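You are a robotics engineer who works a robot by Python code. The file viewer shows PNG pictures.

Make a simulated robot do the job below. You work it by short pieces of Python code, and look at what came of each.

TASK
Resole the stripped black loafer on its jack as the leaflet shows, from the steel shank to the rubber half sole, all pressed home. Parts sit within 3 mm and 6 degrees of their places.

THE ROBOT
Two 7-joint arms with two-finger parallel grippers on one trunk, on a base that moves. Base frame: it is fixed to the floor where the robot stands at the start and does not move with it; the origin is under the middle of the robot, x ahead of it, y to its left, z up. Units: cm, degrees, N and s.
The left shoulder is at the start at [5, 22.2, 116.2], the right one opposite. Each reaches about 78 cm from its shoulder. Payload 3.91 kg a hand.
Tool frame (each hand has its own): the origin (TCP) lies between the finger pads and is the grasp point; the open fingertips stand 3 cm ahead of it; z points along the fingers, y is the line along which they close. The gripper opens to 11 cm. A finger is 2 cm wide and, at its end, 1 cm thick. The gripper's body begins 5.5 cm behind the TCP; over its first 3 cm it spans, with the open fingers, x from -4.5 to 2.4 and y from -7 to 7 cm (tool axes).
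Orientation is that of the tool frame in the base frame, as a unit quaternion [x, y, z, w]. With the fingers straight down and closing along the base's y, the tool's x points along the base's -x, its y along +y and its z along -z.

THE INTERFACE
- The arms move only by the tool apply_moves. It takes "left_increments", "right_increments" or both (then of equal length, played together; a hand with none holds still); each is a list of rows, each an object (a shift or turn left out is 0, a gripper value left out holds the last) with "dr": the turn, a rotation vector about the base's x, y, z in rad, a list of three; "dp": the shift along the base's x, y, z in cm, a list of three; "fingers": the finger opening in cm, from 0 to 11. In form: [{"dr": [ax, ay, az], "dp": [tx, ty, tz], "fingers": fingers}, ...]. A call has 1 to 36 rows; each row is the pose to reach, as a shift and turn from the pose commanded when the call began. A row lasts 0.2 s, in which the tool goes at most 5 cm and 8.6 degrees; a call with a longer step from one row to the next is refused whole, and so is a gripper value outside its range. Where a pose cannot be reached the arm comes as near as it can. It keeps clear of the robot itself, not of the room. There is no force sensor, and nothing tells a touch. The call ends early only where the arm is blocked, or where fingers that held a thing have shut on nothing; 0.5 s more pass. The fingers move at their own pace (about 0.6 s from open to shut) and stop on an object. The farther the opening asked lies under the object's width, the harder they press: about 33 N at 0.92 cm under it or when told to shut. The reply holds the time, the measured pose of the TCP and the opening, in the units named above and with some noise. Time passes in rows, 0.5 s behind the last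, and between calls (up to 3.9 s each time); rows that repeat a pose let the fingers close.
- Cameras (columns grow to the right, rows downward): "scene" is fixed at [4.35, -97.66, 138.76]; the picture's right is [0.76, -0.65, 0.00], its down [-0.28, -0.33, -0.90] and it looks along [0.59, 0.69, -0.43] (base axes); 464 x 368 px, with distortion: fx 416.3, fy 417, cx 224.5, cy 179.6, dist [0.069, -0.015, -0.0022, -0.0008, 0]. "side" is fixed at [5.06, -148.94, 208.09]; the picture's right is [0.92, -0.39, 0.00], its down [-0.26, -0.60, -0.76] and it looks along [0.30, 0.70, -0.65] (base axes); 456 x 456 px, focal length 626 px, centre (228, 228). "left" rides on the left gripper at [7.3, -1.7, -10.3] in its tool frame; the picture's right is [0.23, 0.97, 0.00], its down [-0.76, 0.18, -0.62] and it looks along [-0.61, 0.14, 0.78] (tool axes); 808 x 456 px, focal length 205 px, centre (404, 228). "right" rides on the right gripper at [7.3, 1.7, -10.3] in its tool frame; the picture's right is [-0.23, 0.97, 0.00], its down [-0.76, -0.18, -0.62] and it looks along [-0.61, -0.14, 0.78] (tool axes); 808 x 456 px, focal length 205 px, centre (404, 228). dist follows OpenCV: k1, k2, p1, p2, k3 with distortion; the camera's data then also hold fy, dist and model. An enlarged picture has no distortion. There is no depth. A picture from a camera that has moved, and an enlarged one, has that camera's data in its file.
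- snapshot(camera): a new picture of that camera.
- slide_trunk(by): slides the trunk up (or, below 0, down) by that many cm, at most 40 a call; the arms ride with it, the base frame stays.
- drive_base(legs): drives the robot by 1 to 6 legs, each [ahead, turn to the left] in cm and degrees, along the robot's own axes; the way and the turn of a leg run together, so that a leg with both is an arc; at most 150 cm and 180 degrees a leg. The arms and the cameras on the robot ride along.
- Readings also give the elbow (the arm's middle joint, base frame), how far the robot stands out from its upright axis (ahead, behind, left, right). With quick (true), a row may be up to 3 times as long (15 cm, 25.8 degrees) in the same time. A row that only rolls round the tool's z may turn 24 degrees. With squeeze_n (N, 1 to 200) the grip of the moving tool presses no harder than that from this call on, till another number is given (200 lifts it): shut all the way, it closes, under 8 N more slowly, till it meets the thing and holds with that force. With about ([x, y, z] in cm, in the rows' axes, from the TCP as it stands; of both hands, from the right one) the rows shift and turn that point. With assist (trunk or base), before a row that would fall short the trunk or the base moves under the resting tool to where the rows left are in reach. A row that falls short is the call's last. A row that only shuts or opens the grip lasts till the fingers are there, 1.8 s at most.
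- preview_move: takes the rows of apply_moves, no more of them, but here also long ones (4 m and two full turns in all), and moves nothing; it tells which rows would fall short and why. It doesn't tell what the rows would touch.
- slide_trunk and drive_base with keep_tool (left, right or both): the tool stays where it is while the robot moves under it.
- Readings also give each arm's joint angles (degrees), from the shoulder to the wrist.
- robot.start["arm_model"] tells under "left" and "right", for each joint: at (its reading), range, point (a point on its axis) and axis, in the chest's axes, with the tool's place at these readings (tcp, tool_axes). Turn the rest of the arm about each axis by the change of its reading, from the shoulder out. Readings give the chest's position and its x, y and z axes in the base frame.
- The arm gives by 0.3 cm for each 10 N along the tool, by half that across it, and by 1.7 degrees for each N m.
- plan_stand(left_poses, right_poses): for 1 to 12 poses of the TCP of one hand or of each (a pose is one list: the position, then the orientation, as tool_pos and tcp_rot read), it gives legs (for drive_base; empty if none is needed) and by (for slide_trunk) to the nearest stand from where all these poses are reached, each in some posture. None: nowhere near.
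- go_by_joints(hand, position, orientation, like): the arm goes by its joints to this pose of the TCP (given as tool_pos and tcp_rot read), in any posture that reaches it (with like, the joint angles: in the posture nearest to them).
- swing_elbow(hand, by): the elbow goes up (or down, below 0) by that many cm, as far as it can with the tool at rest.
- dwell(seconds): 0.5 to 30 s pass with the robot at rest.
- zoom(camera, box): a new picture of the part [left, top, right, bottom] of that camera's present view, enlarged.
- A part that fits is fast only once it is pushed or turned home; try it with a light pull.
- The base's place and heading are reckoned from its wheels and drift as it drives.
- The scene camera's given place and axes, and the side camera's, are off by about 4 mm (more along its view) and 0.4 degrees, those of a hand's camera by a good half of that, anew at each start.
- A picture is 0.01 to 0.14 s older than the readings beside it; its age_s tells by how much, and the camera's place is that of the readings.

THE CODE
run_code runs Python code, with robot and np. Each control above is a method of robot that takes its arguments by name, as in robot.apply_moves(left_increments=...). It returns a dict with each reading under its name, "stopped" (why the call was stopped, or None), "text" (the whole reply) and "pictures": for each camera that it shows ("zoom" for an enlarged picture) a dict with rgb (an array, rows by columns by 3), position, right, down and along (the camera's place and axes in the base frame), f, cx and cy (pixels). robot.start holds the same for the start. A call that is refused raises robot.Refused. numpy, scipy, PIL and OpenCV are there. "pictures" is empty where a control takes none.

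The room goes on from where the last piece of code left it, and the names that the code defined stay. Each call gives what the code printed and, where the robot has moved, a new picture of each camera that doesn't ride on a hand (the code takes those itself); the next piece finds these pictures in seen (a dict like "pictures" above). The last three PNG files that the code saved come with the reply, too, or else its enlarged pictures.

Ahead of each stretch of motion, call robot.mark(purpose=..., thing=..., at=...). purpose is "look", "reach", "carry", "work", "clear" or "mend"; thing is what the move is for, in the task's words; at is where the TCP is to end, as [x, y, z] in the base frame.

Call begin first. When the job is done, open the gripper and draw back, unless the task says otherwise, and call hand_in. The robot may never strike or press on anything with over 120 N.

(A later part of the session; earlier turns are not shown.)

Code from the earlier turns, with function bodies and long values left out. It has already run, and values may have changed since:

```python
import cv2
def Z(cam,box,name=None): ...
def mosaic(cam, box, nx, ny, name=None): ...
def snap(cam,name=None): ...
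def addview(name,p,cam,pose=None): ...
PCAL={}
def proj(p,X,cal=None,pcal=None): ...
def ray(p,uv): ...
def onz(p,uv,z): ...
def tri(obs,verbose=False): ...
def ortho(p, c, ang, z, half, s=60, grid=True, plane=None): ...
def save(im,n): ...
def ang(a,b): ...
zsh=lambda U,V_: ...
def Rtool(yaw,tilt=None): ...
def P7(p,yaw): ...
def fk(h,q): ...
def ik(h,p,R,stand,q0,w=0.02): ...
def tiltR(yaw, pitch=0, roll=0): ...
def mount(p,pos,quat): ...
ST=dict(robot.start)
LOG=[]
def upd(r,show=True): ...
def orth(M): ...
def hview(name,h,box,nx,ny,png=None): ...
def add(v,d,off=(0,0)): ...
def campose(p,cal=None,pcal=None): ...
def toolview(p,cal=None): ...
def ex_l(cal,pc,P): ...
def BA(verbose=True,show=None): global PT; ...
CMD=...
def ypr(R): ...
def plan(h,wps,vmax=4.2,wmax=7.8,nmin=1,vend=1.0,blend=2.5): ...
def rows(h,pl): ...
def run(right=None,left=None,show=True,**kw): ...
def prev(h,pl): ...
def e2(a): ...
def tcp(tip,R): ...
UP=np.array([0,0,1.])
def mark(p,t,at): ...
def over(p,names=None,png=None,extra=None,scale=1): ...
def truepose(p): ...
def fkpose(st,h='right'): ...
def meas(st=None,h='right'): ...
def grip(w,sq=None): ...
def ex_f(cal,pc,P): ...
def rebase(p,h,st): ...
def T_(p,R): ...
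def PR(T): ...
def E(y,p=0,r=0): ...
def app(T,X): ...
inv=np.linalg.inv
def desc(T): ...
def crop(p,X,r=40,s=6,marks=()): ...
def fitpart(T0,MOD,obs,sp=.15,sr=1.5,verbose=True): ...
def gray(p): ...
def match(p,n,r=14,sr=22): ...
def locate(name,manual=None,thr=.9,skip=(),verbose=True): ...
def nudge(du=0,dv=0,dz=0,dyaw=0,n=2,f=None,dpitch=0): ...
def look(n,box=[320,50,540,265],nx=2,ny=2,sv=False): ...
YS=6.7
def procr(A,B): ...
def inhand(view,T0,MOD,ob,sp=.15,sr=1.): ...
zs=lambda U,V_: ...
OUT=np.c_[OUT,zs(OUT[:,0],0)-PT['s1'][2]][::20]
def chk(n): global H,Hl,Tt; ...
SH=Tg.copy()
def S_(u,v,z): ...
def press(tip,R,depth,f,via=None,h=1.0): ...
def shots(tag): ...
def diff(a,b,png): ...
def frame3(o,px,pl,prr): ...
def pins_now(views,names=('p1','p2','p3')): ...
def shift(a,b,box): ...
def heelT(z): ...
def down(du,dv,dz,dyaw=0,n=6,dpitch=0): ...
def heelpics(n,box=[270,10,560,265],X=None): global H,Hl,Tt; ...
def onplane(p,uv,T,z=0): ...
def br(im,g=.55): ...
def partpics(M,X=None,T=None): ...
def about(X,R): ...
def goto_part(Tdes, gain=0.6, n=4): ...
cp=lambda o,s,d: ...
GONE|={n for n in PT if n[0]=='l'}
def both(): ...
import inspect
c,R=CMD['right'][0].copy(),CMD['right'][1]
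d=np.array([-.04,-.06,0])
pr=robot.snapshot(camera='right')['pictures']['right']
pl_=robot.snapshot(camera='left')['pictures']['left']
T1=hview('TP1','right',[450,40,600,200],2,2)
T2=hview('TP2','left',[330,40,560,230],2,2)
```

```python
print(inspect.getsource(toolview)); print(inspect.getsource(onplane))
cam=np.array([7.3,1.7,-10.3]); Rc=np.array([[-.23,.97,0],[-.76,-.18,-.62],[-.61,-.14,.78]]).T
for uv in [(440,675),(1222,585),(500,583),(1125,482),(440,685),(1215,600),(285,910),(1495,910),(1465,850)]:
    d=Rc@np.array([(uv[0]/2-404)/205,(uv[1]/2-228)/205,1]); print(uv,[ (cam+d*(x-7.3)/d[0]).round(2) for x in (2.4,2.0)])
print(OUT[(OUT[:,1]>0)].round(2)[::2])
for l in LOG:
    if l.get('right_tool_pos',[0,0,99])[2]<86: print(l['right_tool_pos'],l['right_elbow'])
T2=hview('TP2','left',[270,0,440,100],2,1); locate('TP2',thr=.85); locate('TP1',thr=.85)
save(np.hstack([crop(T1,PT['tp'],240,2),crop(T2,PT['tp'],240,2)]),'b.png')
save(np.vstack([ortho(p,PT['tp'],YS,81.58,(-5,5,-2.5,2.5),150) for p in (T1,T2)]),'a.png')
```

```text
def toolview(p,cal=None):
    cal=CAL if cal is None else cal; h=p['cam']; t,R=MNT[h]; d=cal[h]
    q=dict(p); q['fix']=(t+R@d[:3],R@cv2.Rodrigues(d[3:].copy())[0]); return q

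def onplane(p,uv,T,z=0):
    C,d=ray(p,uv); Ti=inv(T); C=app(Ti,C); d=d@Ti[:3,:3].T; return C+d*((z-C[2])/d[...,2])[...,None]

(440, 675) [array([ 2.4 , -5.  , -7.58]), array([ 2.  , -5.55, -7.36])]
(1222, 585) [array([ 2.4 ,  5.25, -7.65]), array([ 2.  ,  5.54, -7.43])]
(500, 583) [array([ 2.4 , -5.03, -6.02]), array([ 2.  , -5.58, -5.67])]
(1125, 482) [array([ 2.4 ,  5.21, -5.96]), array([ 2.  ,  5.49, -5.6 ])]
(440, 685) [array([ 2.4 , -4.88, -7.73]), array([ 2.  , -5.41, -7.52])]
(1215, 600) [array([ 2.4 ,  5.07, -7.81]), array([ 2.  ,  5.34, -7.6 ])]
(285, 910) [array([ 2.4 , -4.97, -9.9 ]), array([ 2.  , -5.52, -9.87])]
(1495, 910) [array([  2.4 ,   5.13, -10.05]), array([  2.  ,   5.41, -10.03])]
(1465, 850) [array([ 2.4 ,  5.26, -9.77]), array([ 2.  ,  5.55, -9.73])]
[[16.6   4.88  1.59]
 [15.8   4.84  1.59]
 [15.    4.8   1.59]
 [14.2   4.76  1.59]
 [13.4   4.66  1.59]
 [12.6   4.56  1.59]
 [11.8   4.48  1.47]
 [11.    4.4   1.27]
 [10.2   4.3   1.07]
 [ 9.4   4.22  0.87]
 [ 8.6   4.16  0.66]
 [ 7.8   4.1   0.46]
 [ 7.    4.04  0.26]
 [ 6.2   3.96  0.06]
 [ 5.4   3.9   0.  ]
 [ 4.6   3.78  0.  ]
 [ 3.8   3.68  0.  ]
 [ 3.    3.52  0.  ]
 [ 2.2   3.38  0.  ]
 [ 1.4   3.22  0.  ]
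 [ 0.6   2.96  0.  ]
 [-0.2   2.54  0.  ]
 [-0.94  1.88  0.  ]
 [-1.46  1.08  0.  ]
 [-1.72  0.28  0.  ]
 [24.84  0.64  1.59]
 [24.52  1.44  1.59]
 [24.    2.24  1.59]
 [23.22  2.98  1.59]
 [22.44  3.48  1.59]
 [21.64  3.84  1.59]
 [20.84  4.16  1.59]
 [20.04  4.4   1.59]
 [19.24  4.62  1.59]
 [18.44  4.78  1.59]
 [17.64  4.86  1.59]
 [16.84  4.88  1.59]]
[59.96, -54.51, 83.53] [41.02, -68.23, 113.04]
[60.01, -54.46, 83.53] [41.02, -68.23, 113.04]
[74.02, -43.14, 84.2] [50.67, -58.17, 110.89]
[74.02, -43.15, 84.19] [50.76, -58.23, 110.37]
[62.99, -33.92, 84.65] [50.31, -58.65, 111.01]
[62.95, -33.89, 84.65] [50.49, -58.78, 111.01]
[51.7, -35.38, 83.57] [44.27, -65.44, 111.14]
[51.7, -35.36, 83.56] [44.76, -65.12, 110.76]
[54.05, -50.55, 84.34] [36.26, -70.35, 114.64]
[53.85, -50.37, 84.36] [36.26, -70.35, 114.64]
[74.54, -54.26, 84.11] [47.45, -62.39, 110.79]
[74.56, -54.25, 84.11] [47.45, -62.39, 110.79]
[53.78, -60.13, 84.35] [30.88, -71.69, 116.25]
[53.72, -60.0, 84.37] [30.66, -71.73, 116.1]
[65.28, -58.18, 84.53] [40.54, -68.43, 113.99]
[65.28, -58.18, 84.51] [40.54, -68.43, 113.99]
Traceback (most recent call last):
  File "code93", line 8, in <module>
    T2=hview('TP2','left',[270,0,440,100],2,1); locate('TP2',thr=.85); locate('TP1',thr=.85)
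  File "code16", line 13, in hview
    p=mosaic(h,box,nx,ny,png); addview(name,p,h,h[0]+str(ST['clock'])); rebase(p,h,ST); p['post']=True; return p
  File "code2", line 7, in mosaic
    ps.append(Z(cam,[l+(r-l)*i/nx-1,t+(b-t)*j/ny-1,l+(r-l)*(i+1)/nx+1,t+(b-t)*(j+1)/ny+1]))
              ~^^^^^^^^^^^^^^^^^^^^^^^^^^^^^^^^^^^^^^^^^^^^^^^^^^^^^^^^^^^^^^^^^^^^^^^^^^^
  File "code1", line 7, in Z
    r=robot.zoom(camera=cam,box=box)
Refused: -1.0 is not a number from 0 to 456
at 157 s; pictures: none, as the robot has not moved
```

```python
T2=hview('TP2','left',[270,1,440,100],2,1); locate('TP2',thr=.85); locate('TP1',thr=.85)
save(np.hstack([crop(T1,PT['tp'],240,2),crop(T2,PT['tp'],240,2)]),'b.png')
save(np.vstack([ortho(p,PT['tp'],YS,81.58,(-5,5,-2.5,2.5),150) for p in (T1,T2)]),'a.png')
Rg=tiltR(YS-180)
g=PT['tp']+e2(YS+90)*-.1; g[2]=84.3
wps=[(np.array([52.5,-14.5,105.]),tiltR(-60),6.),(np.array([52,-9,104.]),tiltR(-135),4.5),(g+[-.1,.8,15],Rg,4.),(g+[0,.2,4],Rg,4.)]
pl=plan('right',wps); prev('right',pl)
for p,R,f in pl[::2]: print(p,ypr(R).round(0),round(f,1),'cam',p+R.apply([10.8,1.7,-10]))
```

```text
TP2 [-0.033 -0.04   0.039] [-0.007  0.014  0.002] {'tp': 1.0, 'boltNL': 0.2, 'boltFL': 0.4, 'boltFR': 0.1, 'boltNR': 1.2, 'tpF': 0.8, 'tbFR': 1.8, 'tbFL': 0.5, 'dw': 0.4}
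TP1 [-0.017  0.065 -0.012] [-0.042  0.013 -0.004] {'tp': 0.4, 'tpN': 0.5, 'tpF': 1.1, 'tbNR': 1.4, 'tbNL': 0.7, 'tbFR': 0.2, 'tbFL': 0.4, 'dk': 0.9, 'dw': 0.3}
  true [ 52.39  -15.801 102.995] [ 9.02 -0.23 -0.01] -cmd [0.099 0.074 0.081] [-0.01 -0.23 -0.01]
29 right hand would fall short: row 25, 26, 27, 28, 29 (row 25: joint 7 at its end (1 is at the shoulder); short by 0.7 cm and 94.0 degrees; another posture of the arm reaches the last pose; with assist the robot looks for a place from which the rows are in reach)
[ 52.301 -15.81  103.012] [6. 0. 0.] 8.1 cam [ 41.384 -15.21  113.012]
[ 52.34  -15.551 103.405] [-7.  0.  0.] 7.7 cam [ 41.839 -12.507 113.405]
[ 52.387 -15.243 103.872] [-23.   0.   0.] 7.2 cam [ 43.078  -9.51  113.872]
[ 52.434 -14.935 104.34 ] [-38.   0.   0.] 6.7 cam [ 44.99   -6.927 114.34 ]
[ 52.481 -14.627 104.807] [-54.   0.   0.] 6.2 cam [ 47.442  -4.925 114.807]
[ 52.44  -13.835 104.879] [-69.   0.   0.] 5.8 cam [ 50.17   -3.14  114.879]
[ 52.336 -12.701 104.673] [-85.   0.   0.] 5.5 cam [ 53.     -1.788 114.673]
[ 52.233 -11.567 104.467] [-100.    0.    0.] 5.2 cam [ 55.783  -1.226 114.467]
[ 52.13  -10.433 104.261] [-115.    0.    0.] 4.9 cam [ 58.308  -1.413 114.261]
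[ 52.027  -9.297 104.05 ] [-131.    0.    0.] 4.6 cam [ 60.386  -2.25  114.05 ]
[ 51.757  -7.54  102.603] [-146.    0.    0.] 4.4 cam [ 61.692  -2.977 112.603]
[ 51.427  -5.557 100.705] [-162.    0.    0.] 4.1 cam [ 62.219  -3.808 110.705]
[51.203 -4.213 97.13 ] [-173.    0.    0.] 4.0 cam [ 62.128  -4.642 107.13 ]
[51.259 -4.549 90.872] [-173.    0.    0.] 4.0 cam [ 62.184  -4.977 100.872]
[51.282 -4.689 88.3  ] [-173.    0.    0.] 4.0 cam [62.207 -5.117 98.3  ]
at 157 s; pictures: scene, side, b.png, a.png
```

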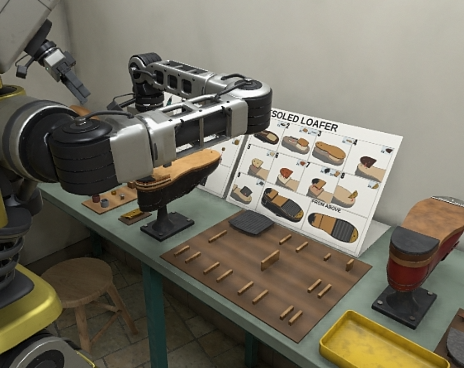

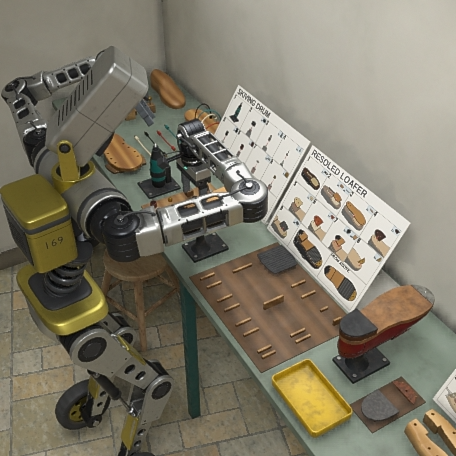

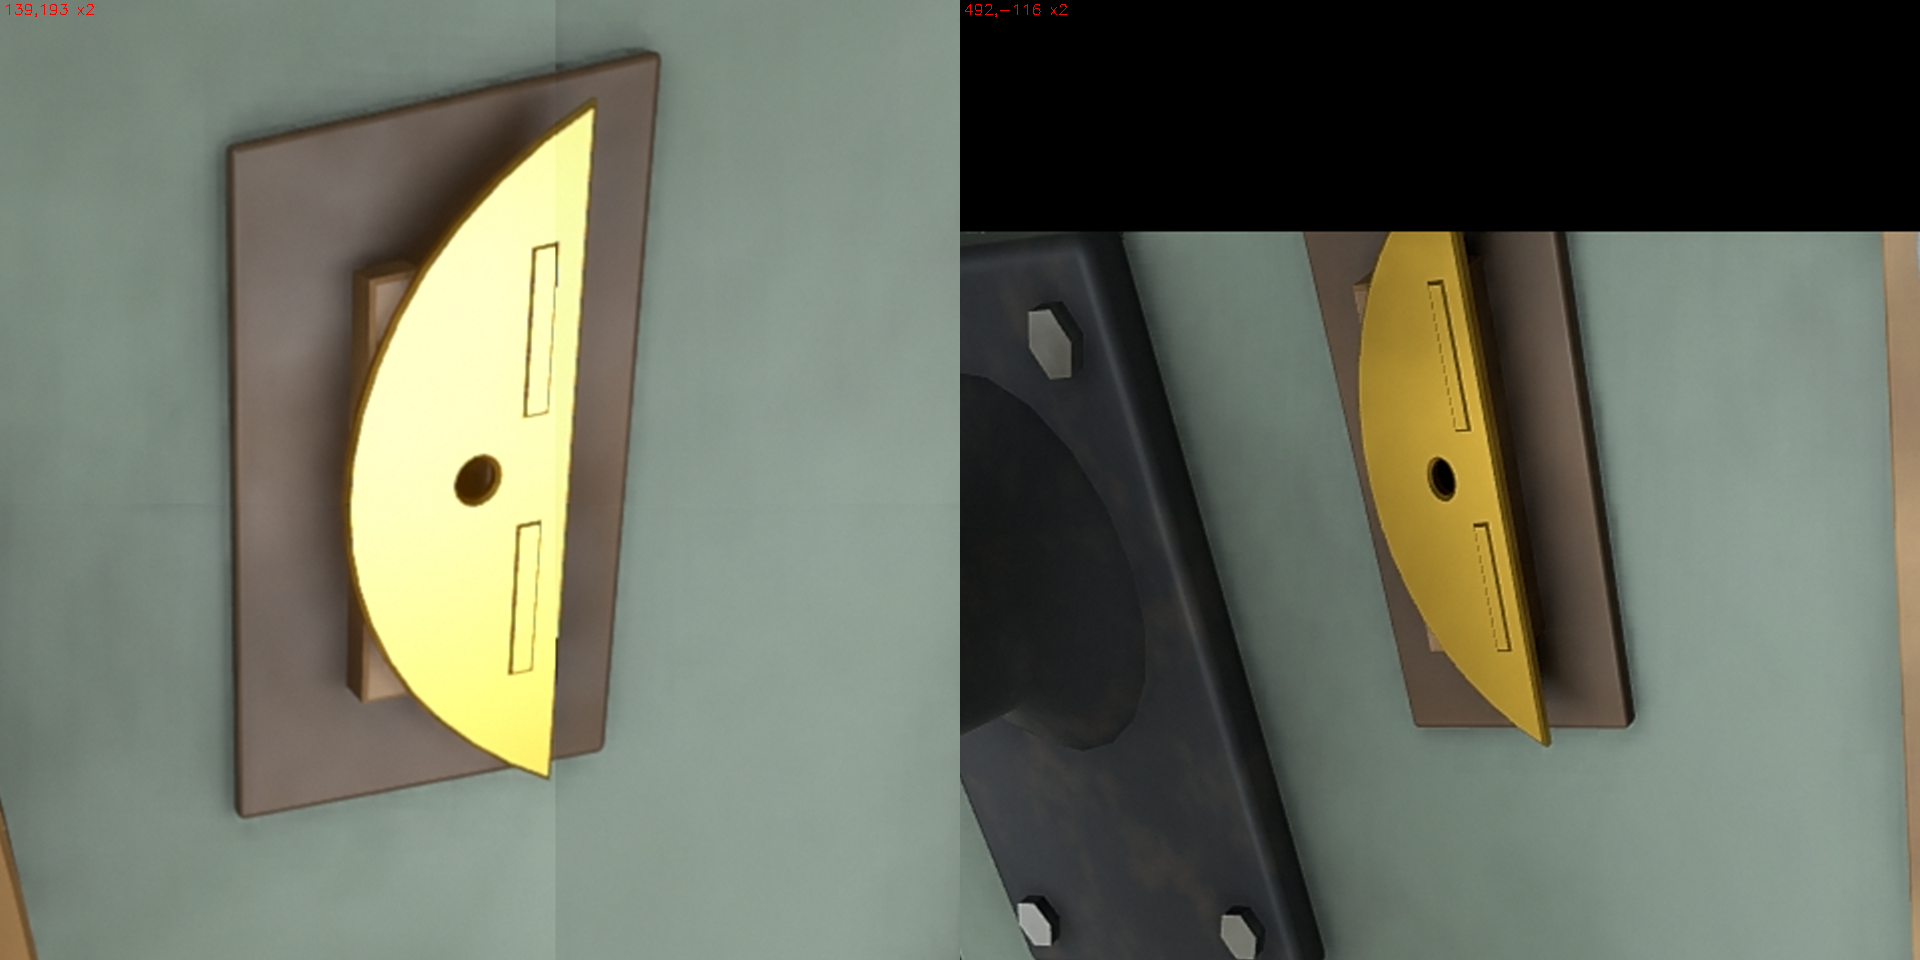

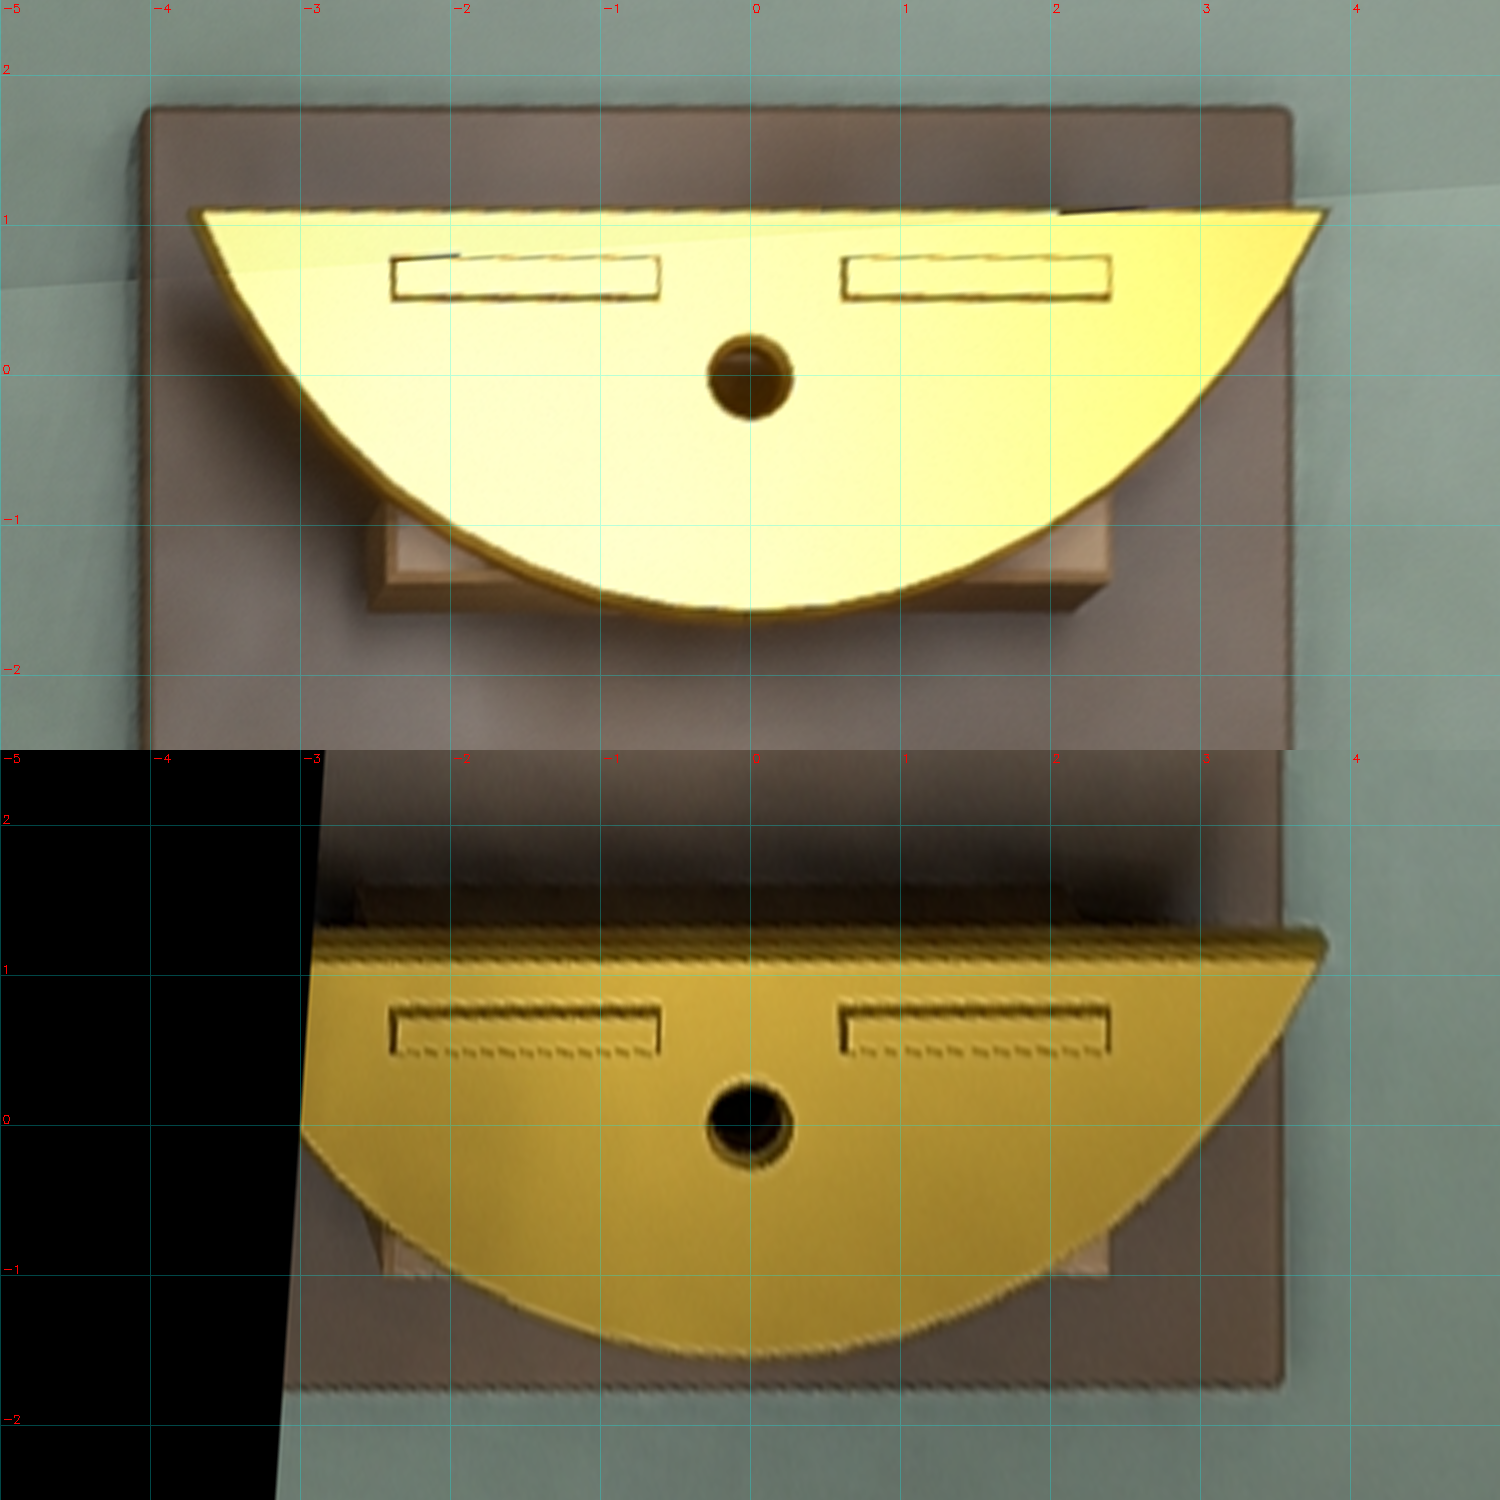

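```python
rows0=rows
def rows(h,pl):
    rs=rows0(h,pl); last=np.zeros(3)
    for r in rs:
        v=np.array(r['dr']); m=np.linalg.norm(v)
        if m>2.5:
            w=v*(m-2*np.pi)/m
            if np.linalg.norm(w-last)<np.linalg.norm(v-last): v=w
        r['dr']=[float(x) for x in v]; last=v
    return rs
TP0=T_(np.r_[PT['tp'][:2],81.58],E(YS-90))
PM={'o':[0,0,0],'L':[-1.11,3.85,0],'R':[-1.11,-3.66,0],'ap':[1.57,0,0],'a1':[-.5,.6,0],'a2':[-.5,2.4,0],'a3':[-.8,2.4,0],'a4':[-.8,.6,0],'b1':[-.5,-.6,0],'b2':[-.5,-2.4,0],'b3':[-.8,-2.4,0],'b4':[-.8,-.6,0]}
g=app(TP0,[.23,0,0]); g[2]=84.28
wps=[(np.array([52.5,-14.5,104.5]),tiltR(-60),6.),(np.array([52,-9,103.5]),tiltR(-135),4.5),(g+[-.1,.9,14],Rg,4.2),(g+[0,.1,2.2],Rg,4.2)]
pl=plan('right',wps); prev('right',pl)
```

```text
29 every row is in reach
at 157 s; pictures: scene, side
```

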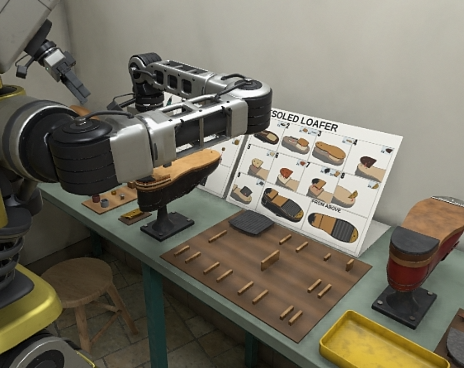

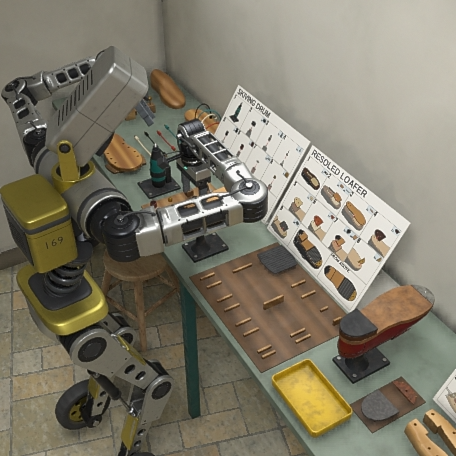

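```python
mark('reach','brass toe plate',g)
run(right=pl)
H=hview('A49','right',[250,10,560,265],2,2); Tt=locate('A49',thr=.85)
Hl=hview('LP49','left',[200,1,460,190],2,2); locate('LP49',thr=.85)
over(H,None,'a.png',{k:app(TP0,v) for k,v in PM.items()}); save(Hl['rgb'],'b.png')
```

```text
right t 163.8 n 29 cmd [51.297 -4.918 86.48 ] [-173.3    0.     0. ] err [-0.187  0.228  0.24 ] ypr [-173.35    0.11    0.01] w 4.21 q [87.7, -3.8, -107.8, 83.1, -90.3, 72.3, 93.7] elb [53.83, -32.07, 114.34] chest [16.35, -21.89, 116.31]
A49 [0.012 0.04  0.055] [-0.02   0.016 -0.048] {'boltNL': 3.4, 'tbNL': 0.3, 'tbFL': 0.9}
  true [51.087 -4.692 86.7  ] [-173.29    0.1     0.04] -cmd [-0.21   0.226  0.22 ] [0.01 0.1  0.04]
LP49 [-0.007 -0.073 -0.024] [0.004 0.022 0.049] {'matBL': 0.6, 'boltNL': 0.6, 'boltNR': 1.1, 'tpF': 0.8, 'tbFL': 0.5, 'dbFR': 0.4, 'dk': 0.4, 'ds': 0.7, 'dw': 0.7, 'f2': 0.5, 'f4': 1.7, 'fj': 0.8, 'f1': 0.2, 'f3': 0.2}
at 164 s; pictures: scene, side, a.png, b.png
```

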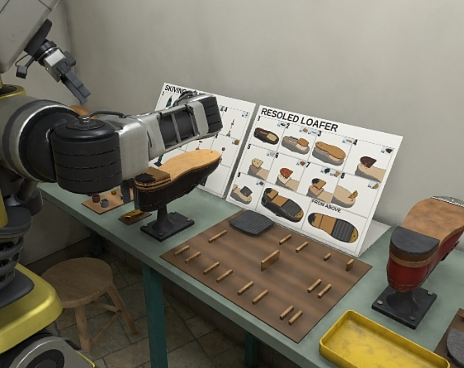

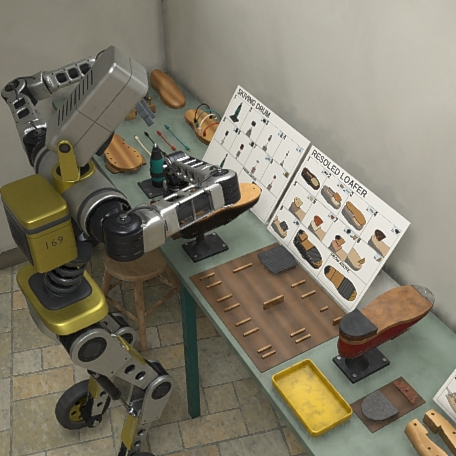

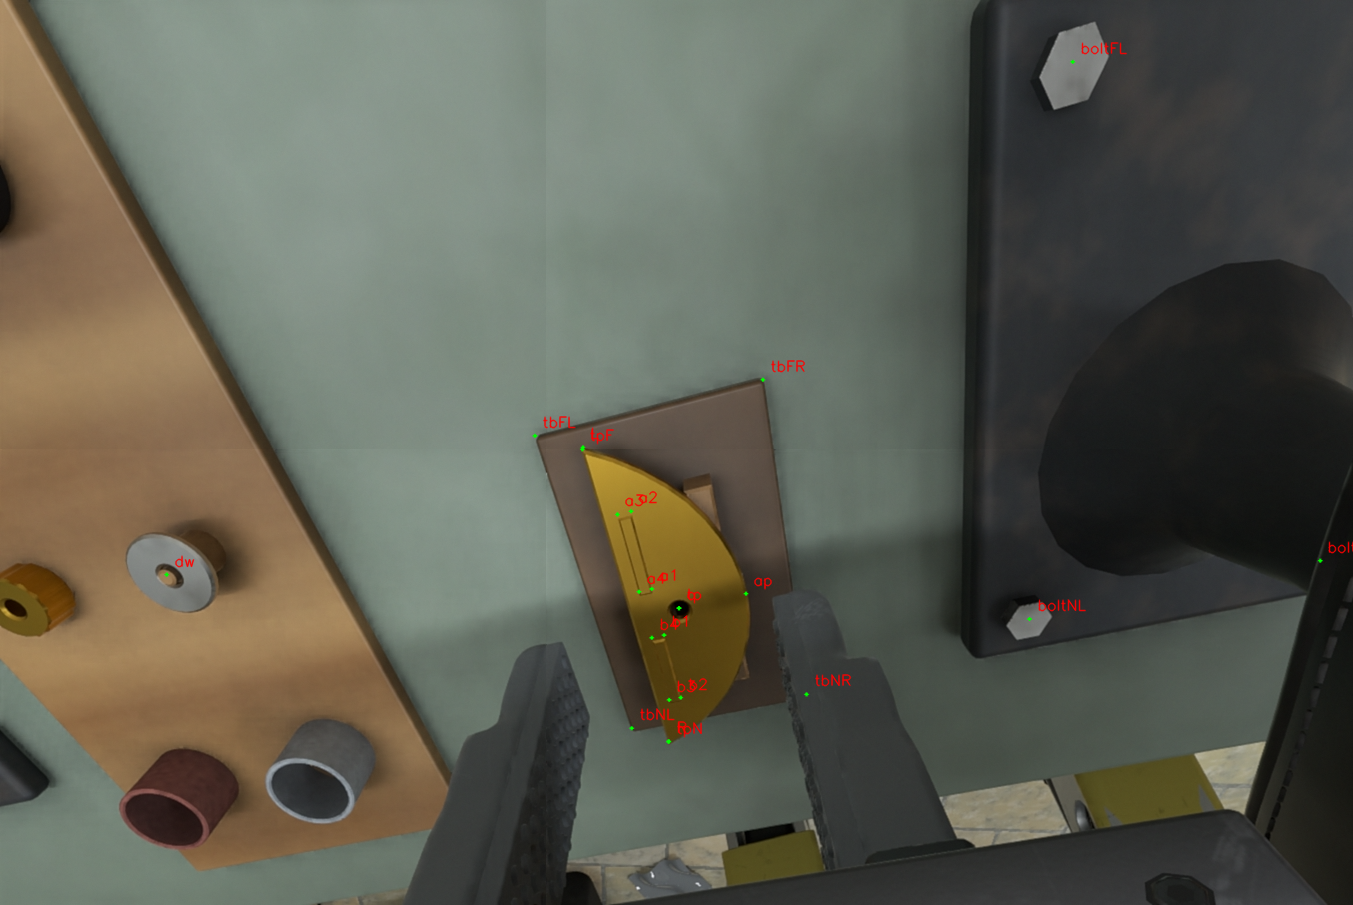

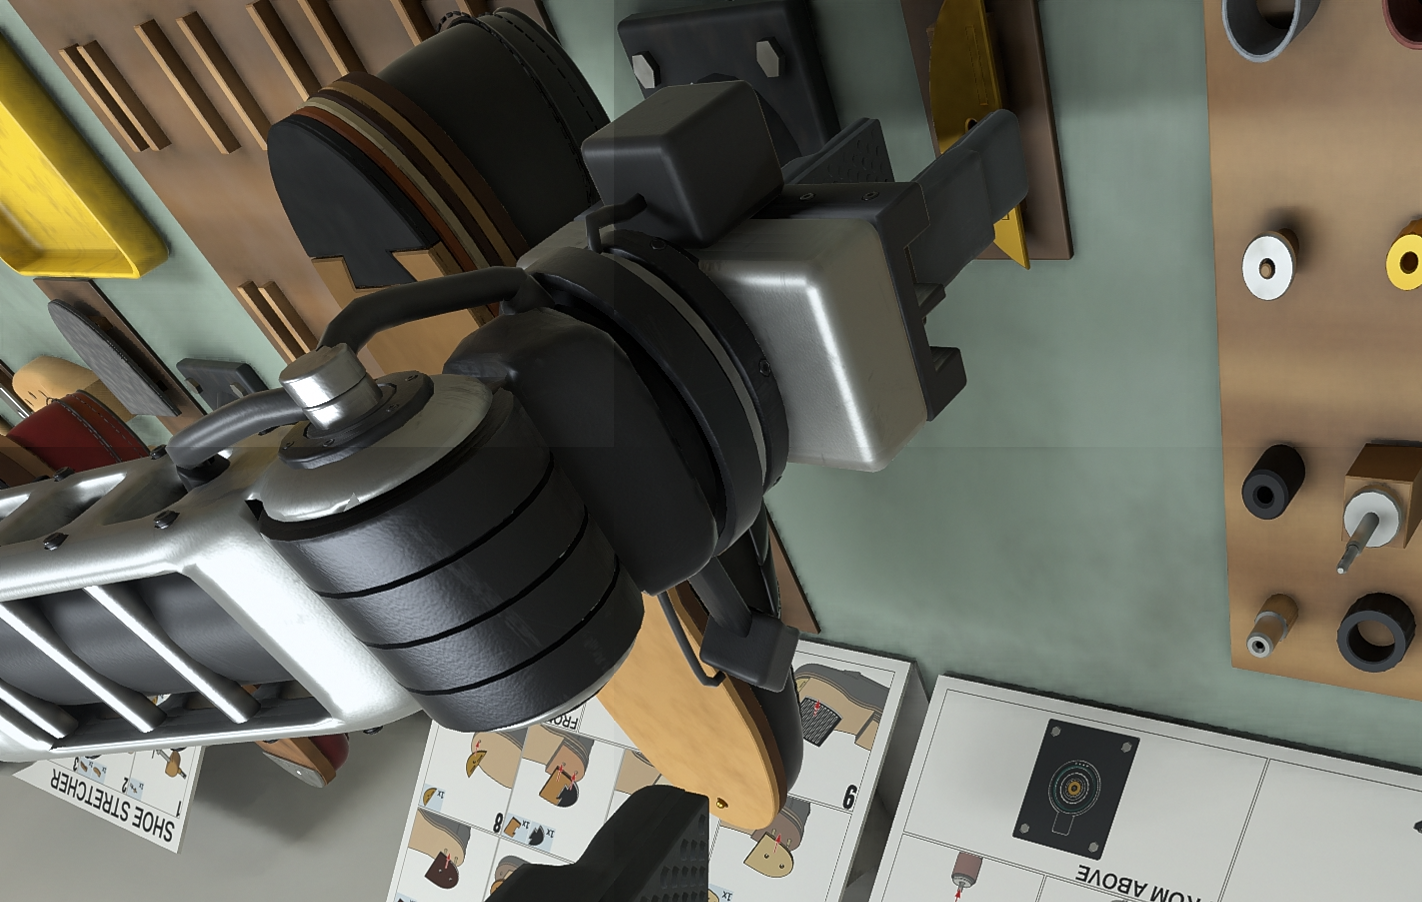

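```python
r=robot.snapshot(camera='right'); print({k:r[k] for k in r if k.startswith('right') or k=='clock'})
save(cv2.resize(r['pictures']['right']['rgb'],None,fx=2,fy=2,interpolation=cv2.INTER_CUBIC),'a.png')
B=mosaic('scene',[100,120,230,235],2,2); save(B['rgb'],'b.png')
print(r['pictures']['right']['position'],H['position'])
```

```text
{}
[58.79 -5.65 97.17] [58.584 -5.519 97.032]
at 164 s; pictures: a.png, b.png
```

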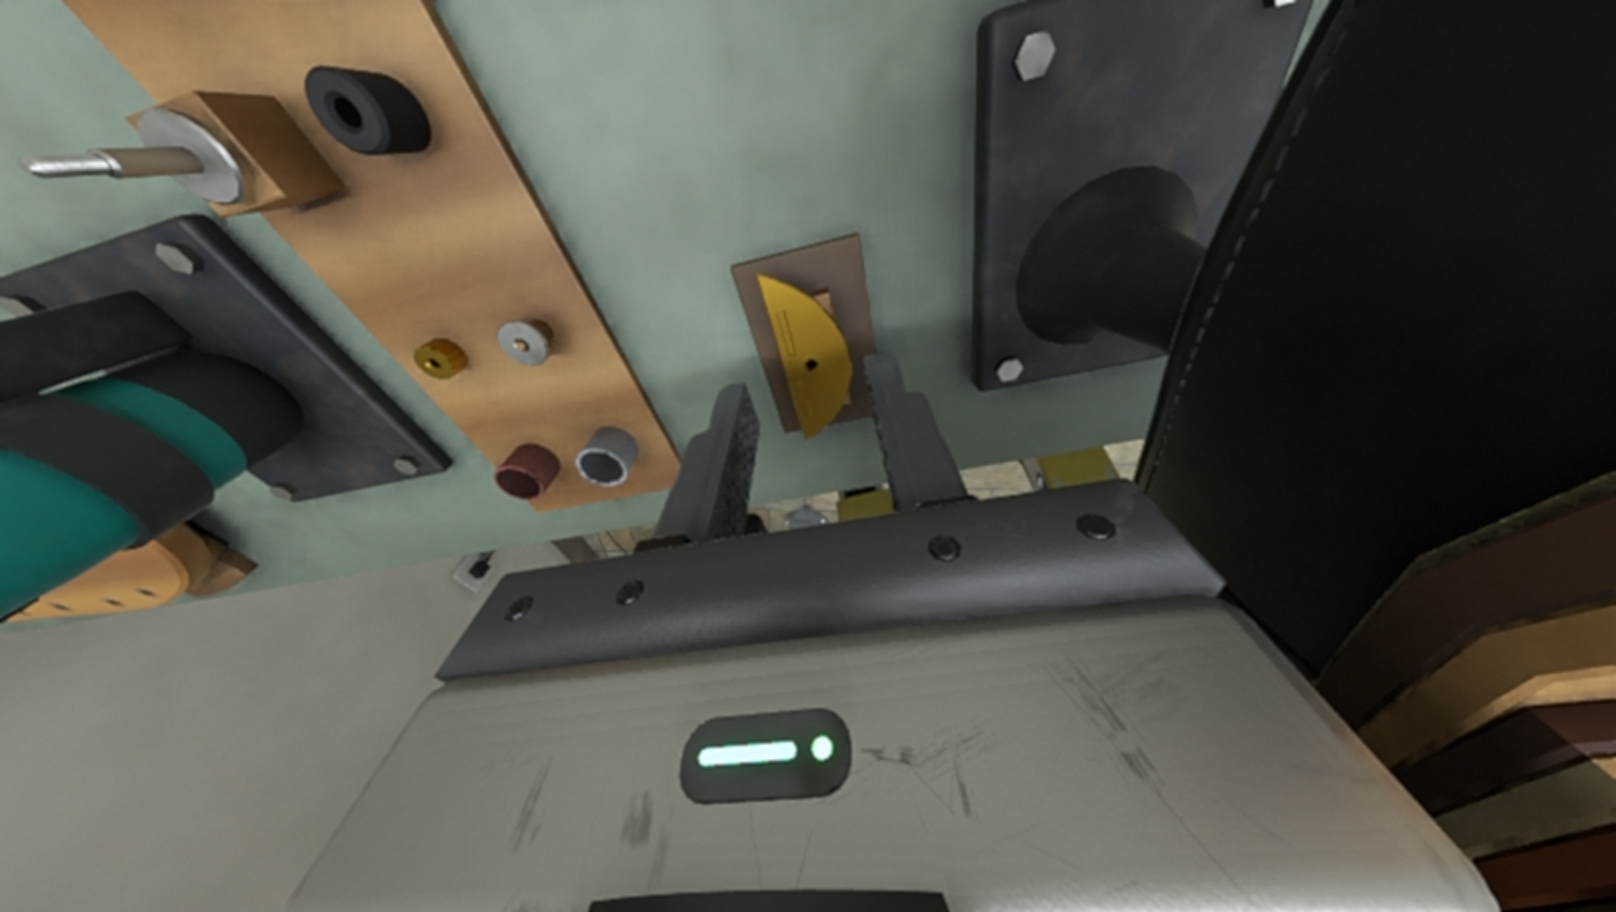

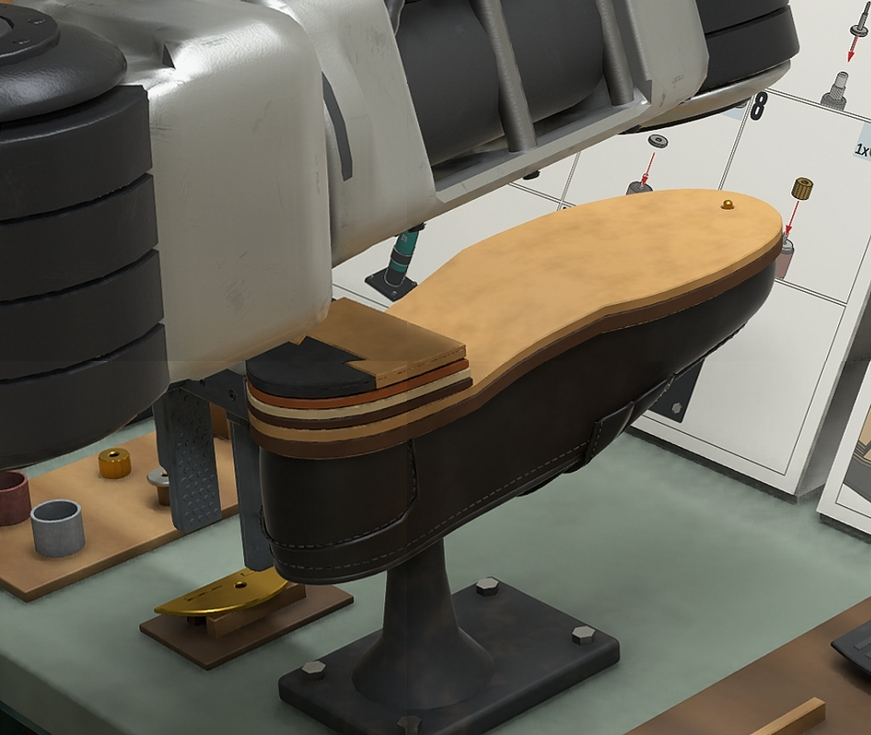

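```python
e=Tt[:3,3]-CMD['right'][0]
run(right=plan('right',[(g-.6*e,Rg,3.7)],nmin=4,vend=.5))
H=hview('A50','right',[250,10,560,265],2,2); Tt=locate('A50',thr=.85)
print(desc(inv(TP0)@Tt))
B=mosaic('scene',[110,175,170,235],1,1); addview('ScT',B,'scene')
save(np.hstack([br(crop(H,app(TP0,[0,.5,0]),240,2,app(TP0,list(PM.values()))),.7),crop(B,PT['tp'],120,4)]),'a.png')
```

```text
right t 164.9 n 4 cmd [51.424 -5.154 84.148] [-173.3    0.     0. ] err [0.006 0.124 0.112] ypr [-173.35    0.11    0.01] w 3.71 q [85.1, -3.7, -109.8, 81.5, -92.3, 70.1, 92.9] elb [53.93, -32.06, 113.07] chest [16.36, -21.89, 116.31]
A50 [0.025 0.048 0.052] [-0.015  0.024 -0.074] {'boltNL': 3.1, 'tbNL': 0.3, 'tbFL': 1.1}
  true [51.444 -5.082 84.227] [-173.32    0.1     0.01] -cmd [0.02  0.072 0.079] [-0.02  0.1   0.01]
(array([0.31 , 0.138, 2.647]), array([ 89.98,  -0.1 , 179.99]))
at 165 s; pictures: scene, side, a.png
```

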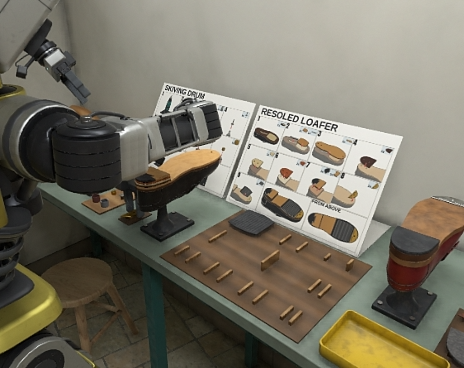

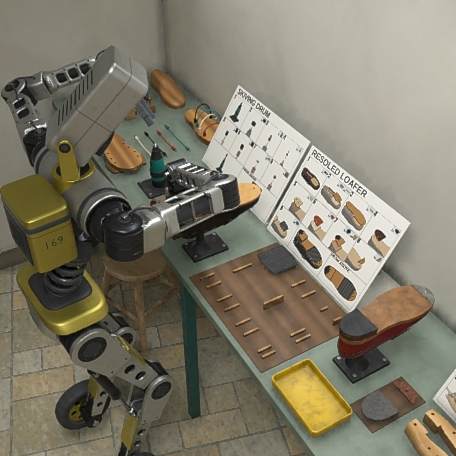

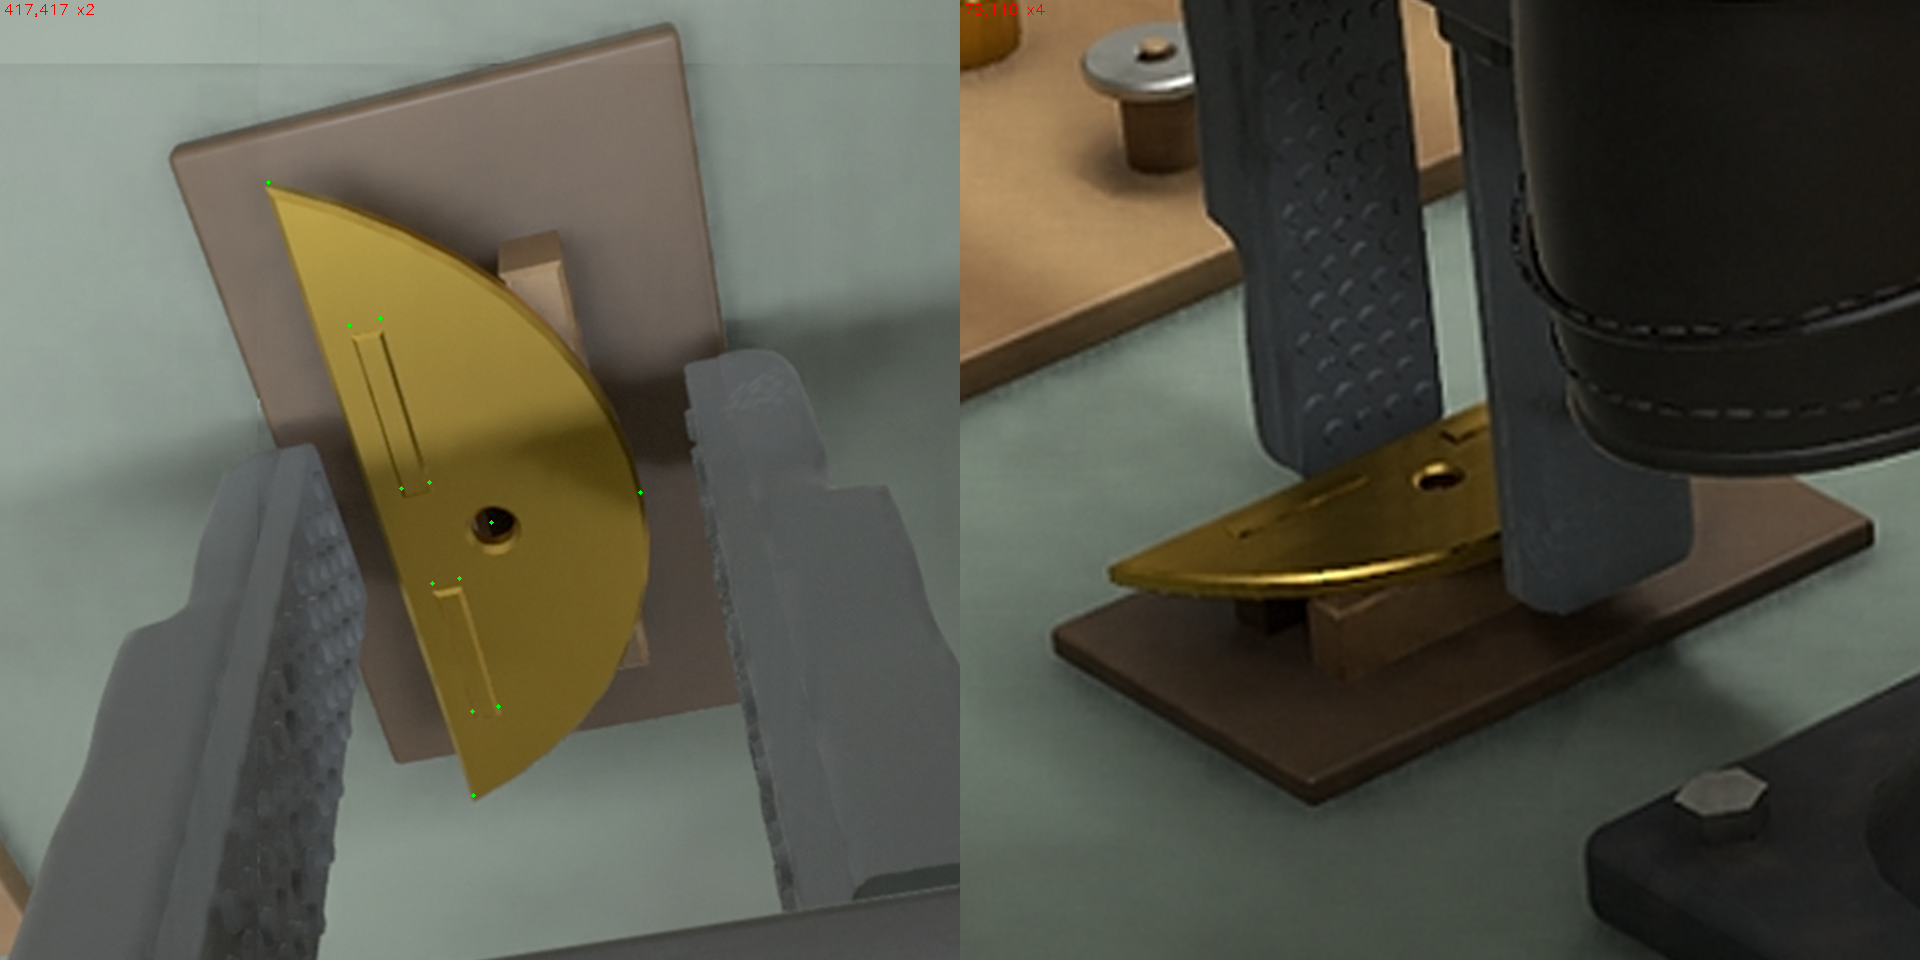

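```python
grip(0,20)
GONE|={'tp','tpN','tpF'}
H=hview('A51','right',[250,10,560,265],2,2); Tt=locate('A51',thr=.85)
print(desc(inv(TP0)@Tt))
B=mosaic('scene',[110,175,170,235],1,1); addview('ScT',B,'scene')
save(np.hstack([br(crop(H,app(TP0,[0,.5,0]),240,2,app(TP0,list(PM.values()))),.7),crop(B,PT['tp'],120,4)]),'a.png')
print(app(inv(SH),PT['p3'])); print(OUT[OUT[:,0]>21.5].round(2)[:,:2].tolist())
```

```text
grip 165.9 None 2.67 err [0.08  0.056 0.086]
A51 [0.019 0.047 0.028] [-0.012  0.021 -0.059] {'boltNL': 4.3, 'tbFL': 1.1}
  true [51.445 -5.114 84.243] [-173.31   -0.12   -0.2 ] -cmd [0.022 0.04  0.095] [-0.01 -0.12 -0.2 ]
(array([0.343, 0.136, 2.663]), array([  89.99,    0.12, -179.8 ]))
[23.309 -0.34  97.167]
[[21.56, -4.38], [21.96, -4.24], [22.36, -4.08], [22.76, -3.88], [23.16, -3.64], [23.56, -3.34], [23.96, -2.96], [24.28, -2.56], [24.5, -2.16], [24.7, -1.76], [24.84, -1.36], [24.9, -0.96], [24.96, -0.56], [24.96, -0.16], [24.92, 0.24], [24.84, 0.64], [24.7, 1.04], [24.52, 1.44], [24.28, 1.84], [24.0, 2.24], [23.62, 2.62], [23.22, 2.98], [22.82, 3.22], [22.44, 3.48], [22.04, 3.68], [21.64, 3.84]]
at 166 s; pictures: scene, side, a.png
```

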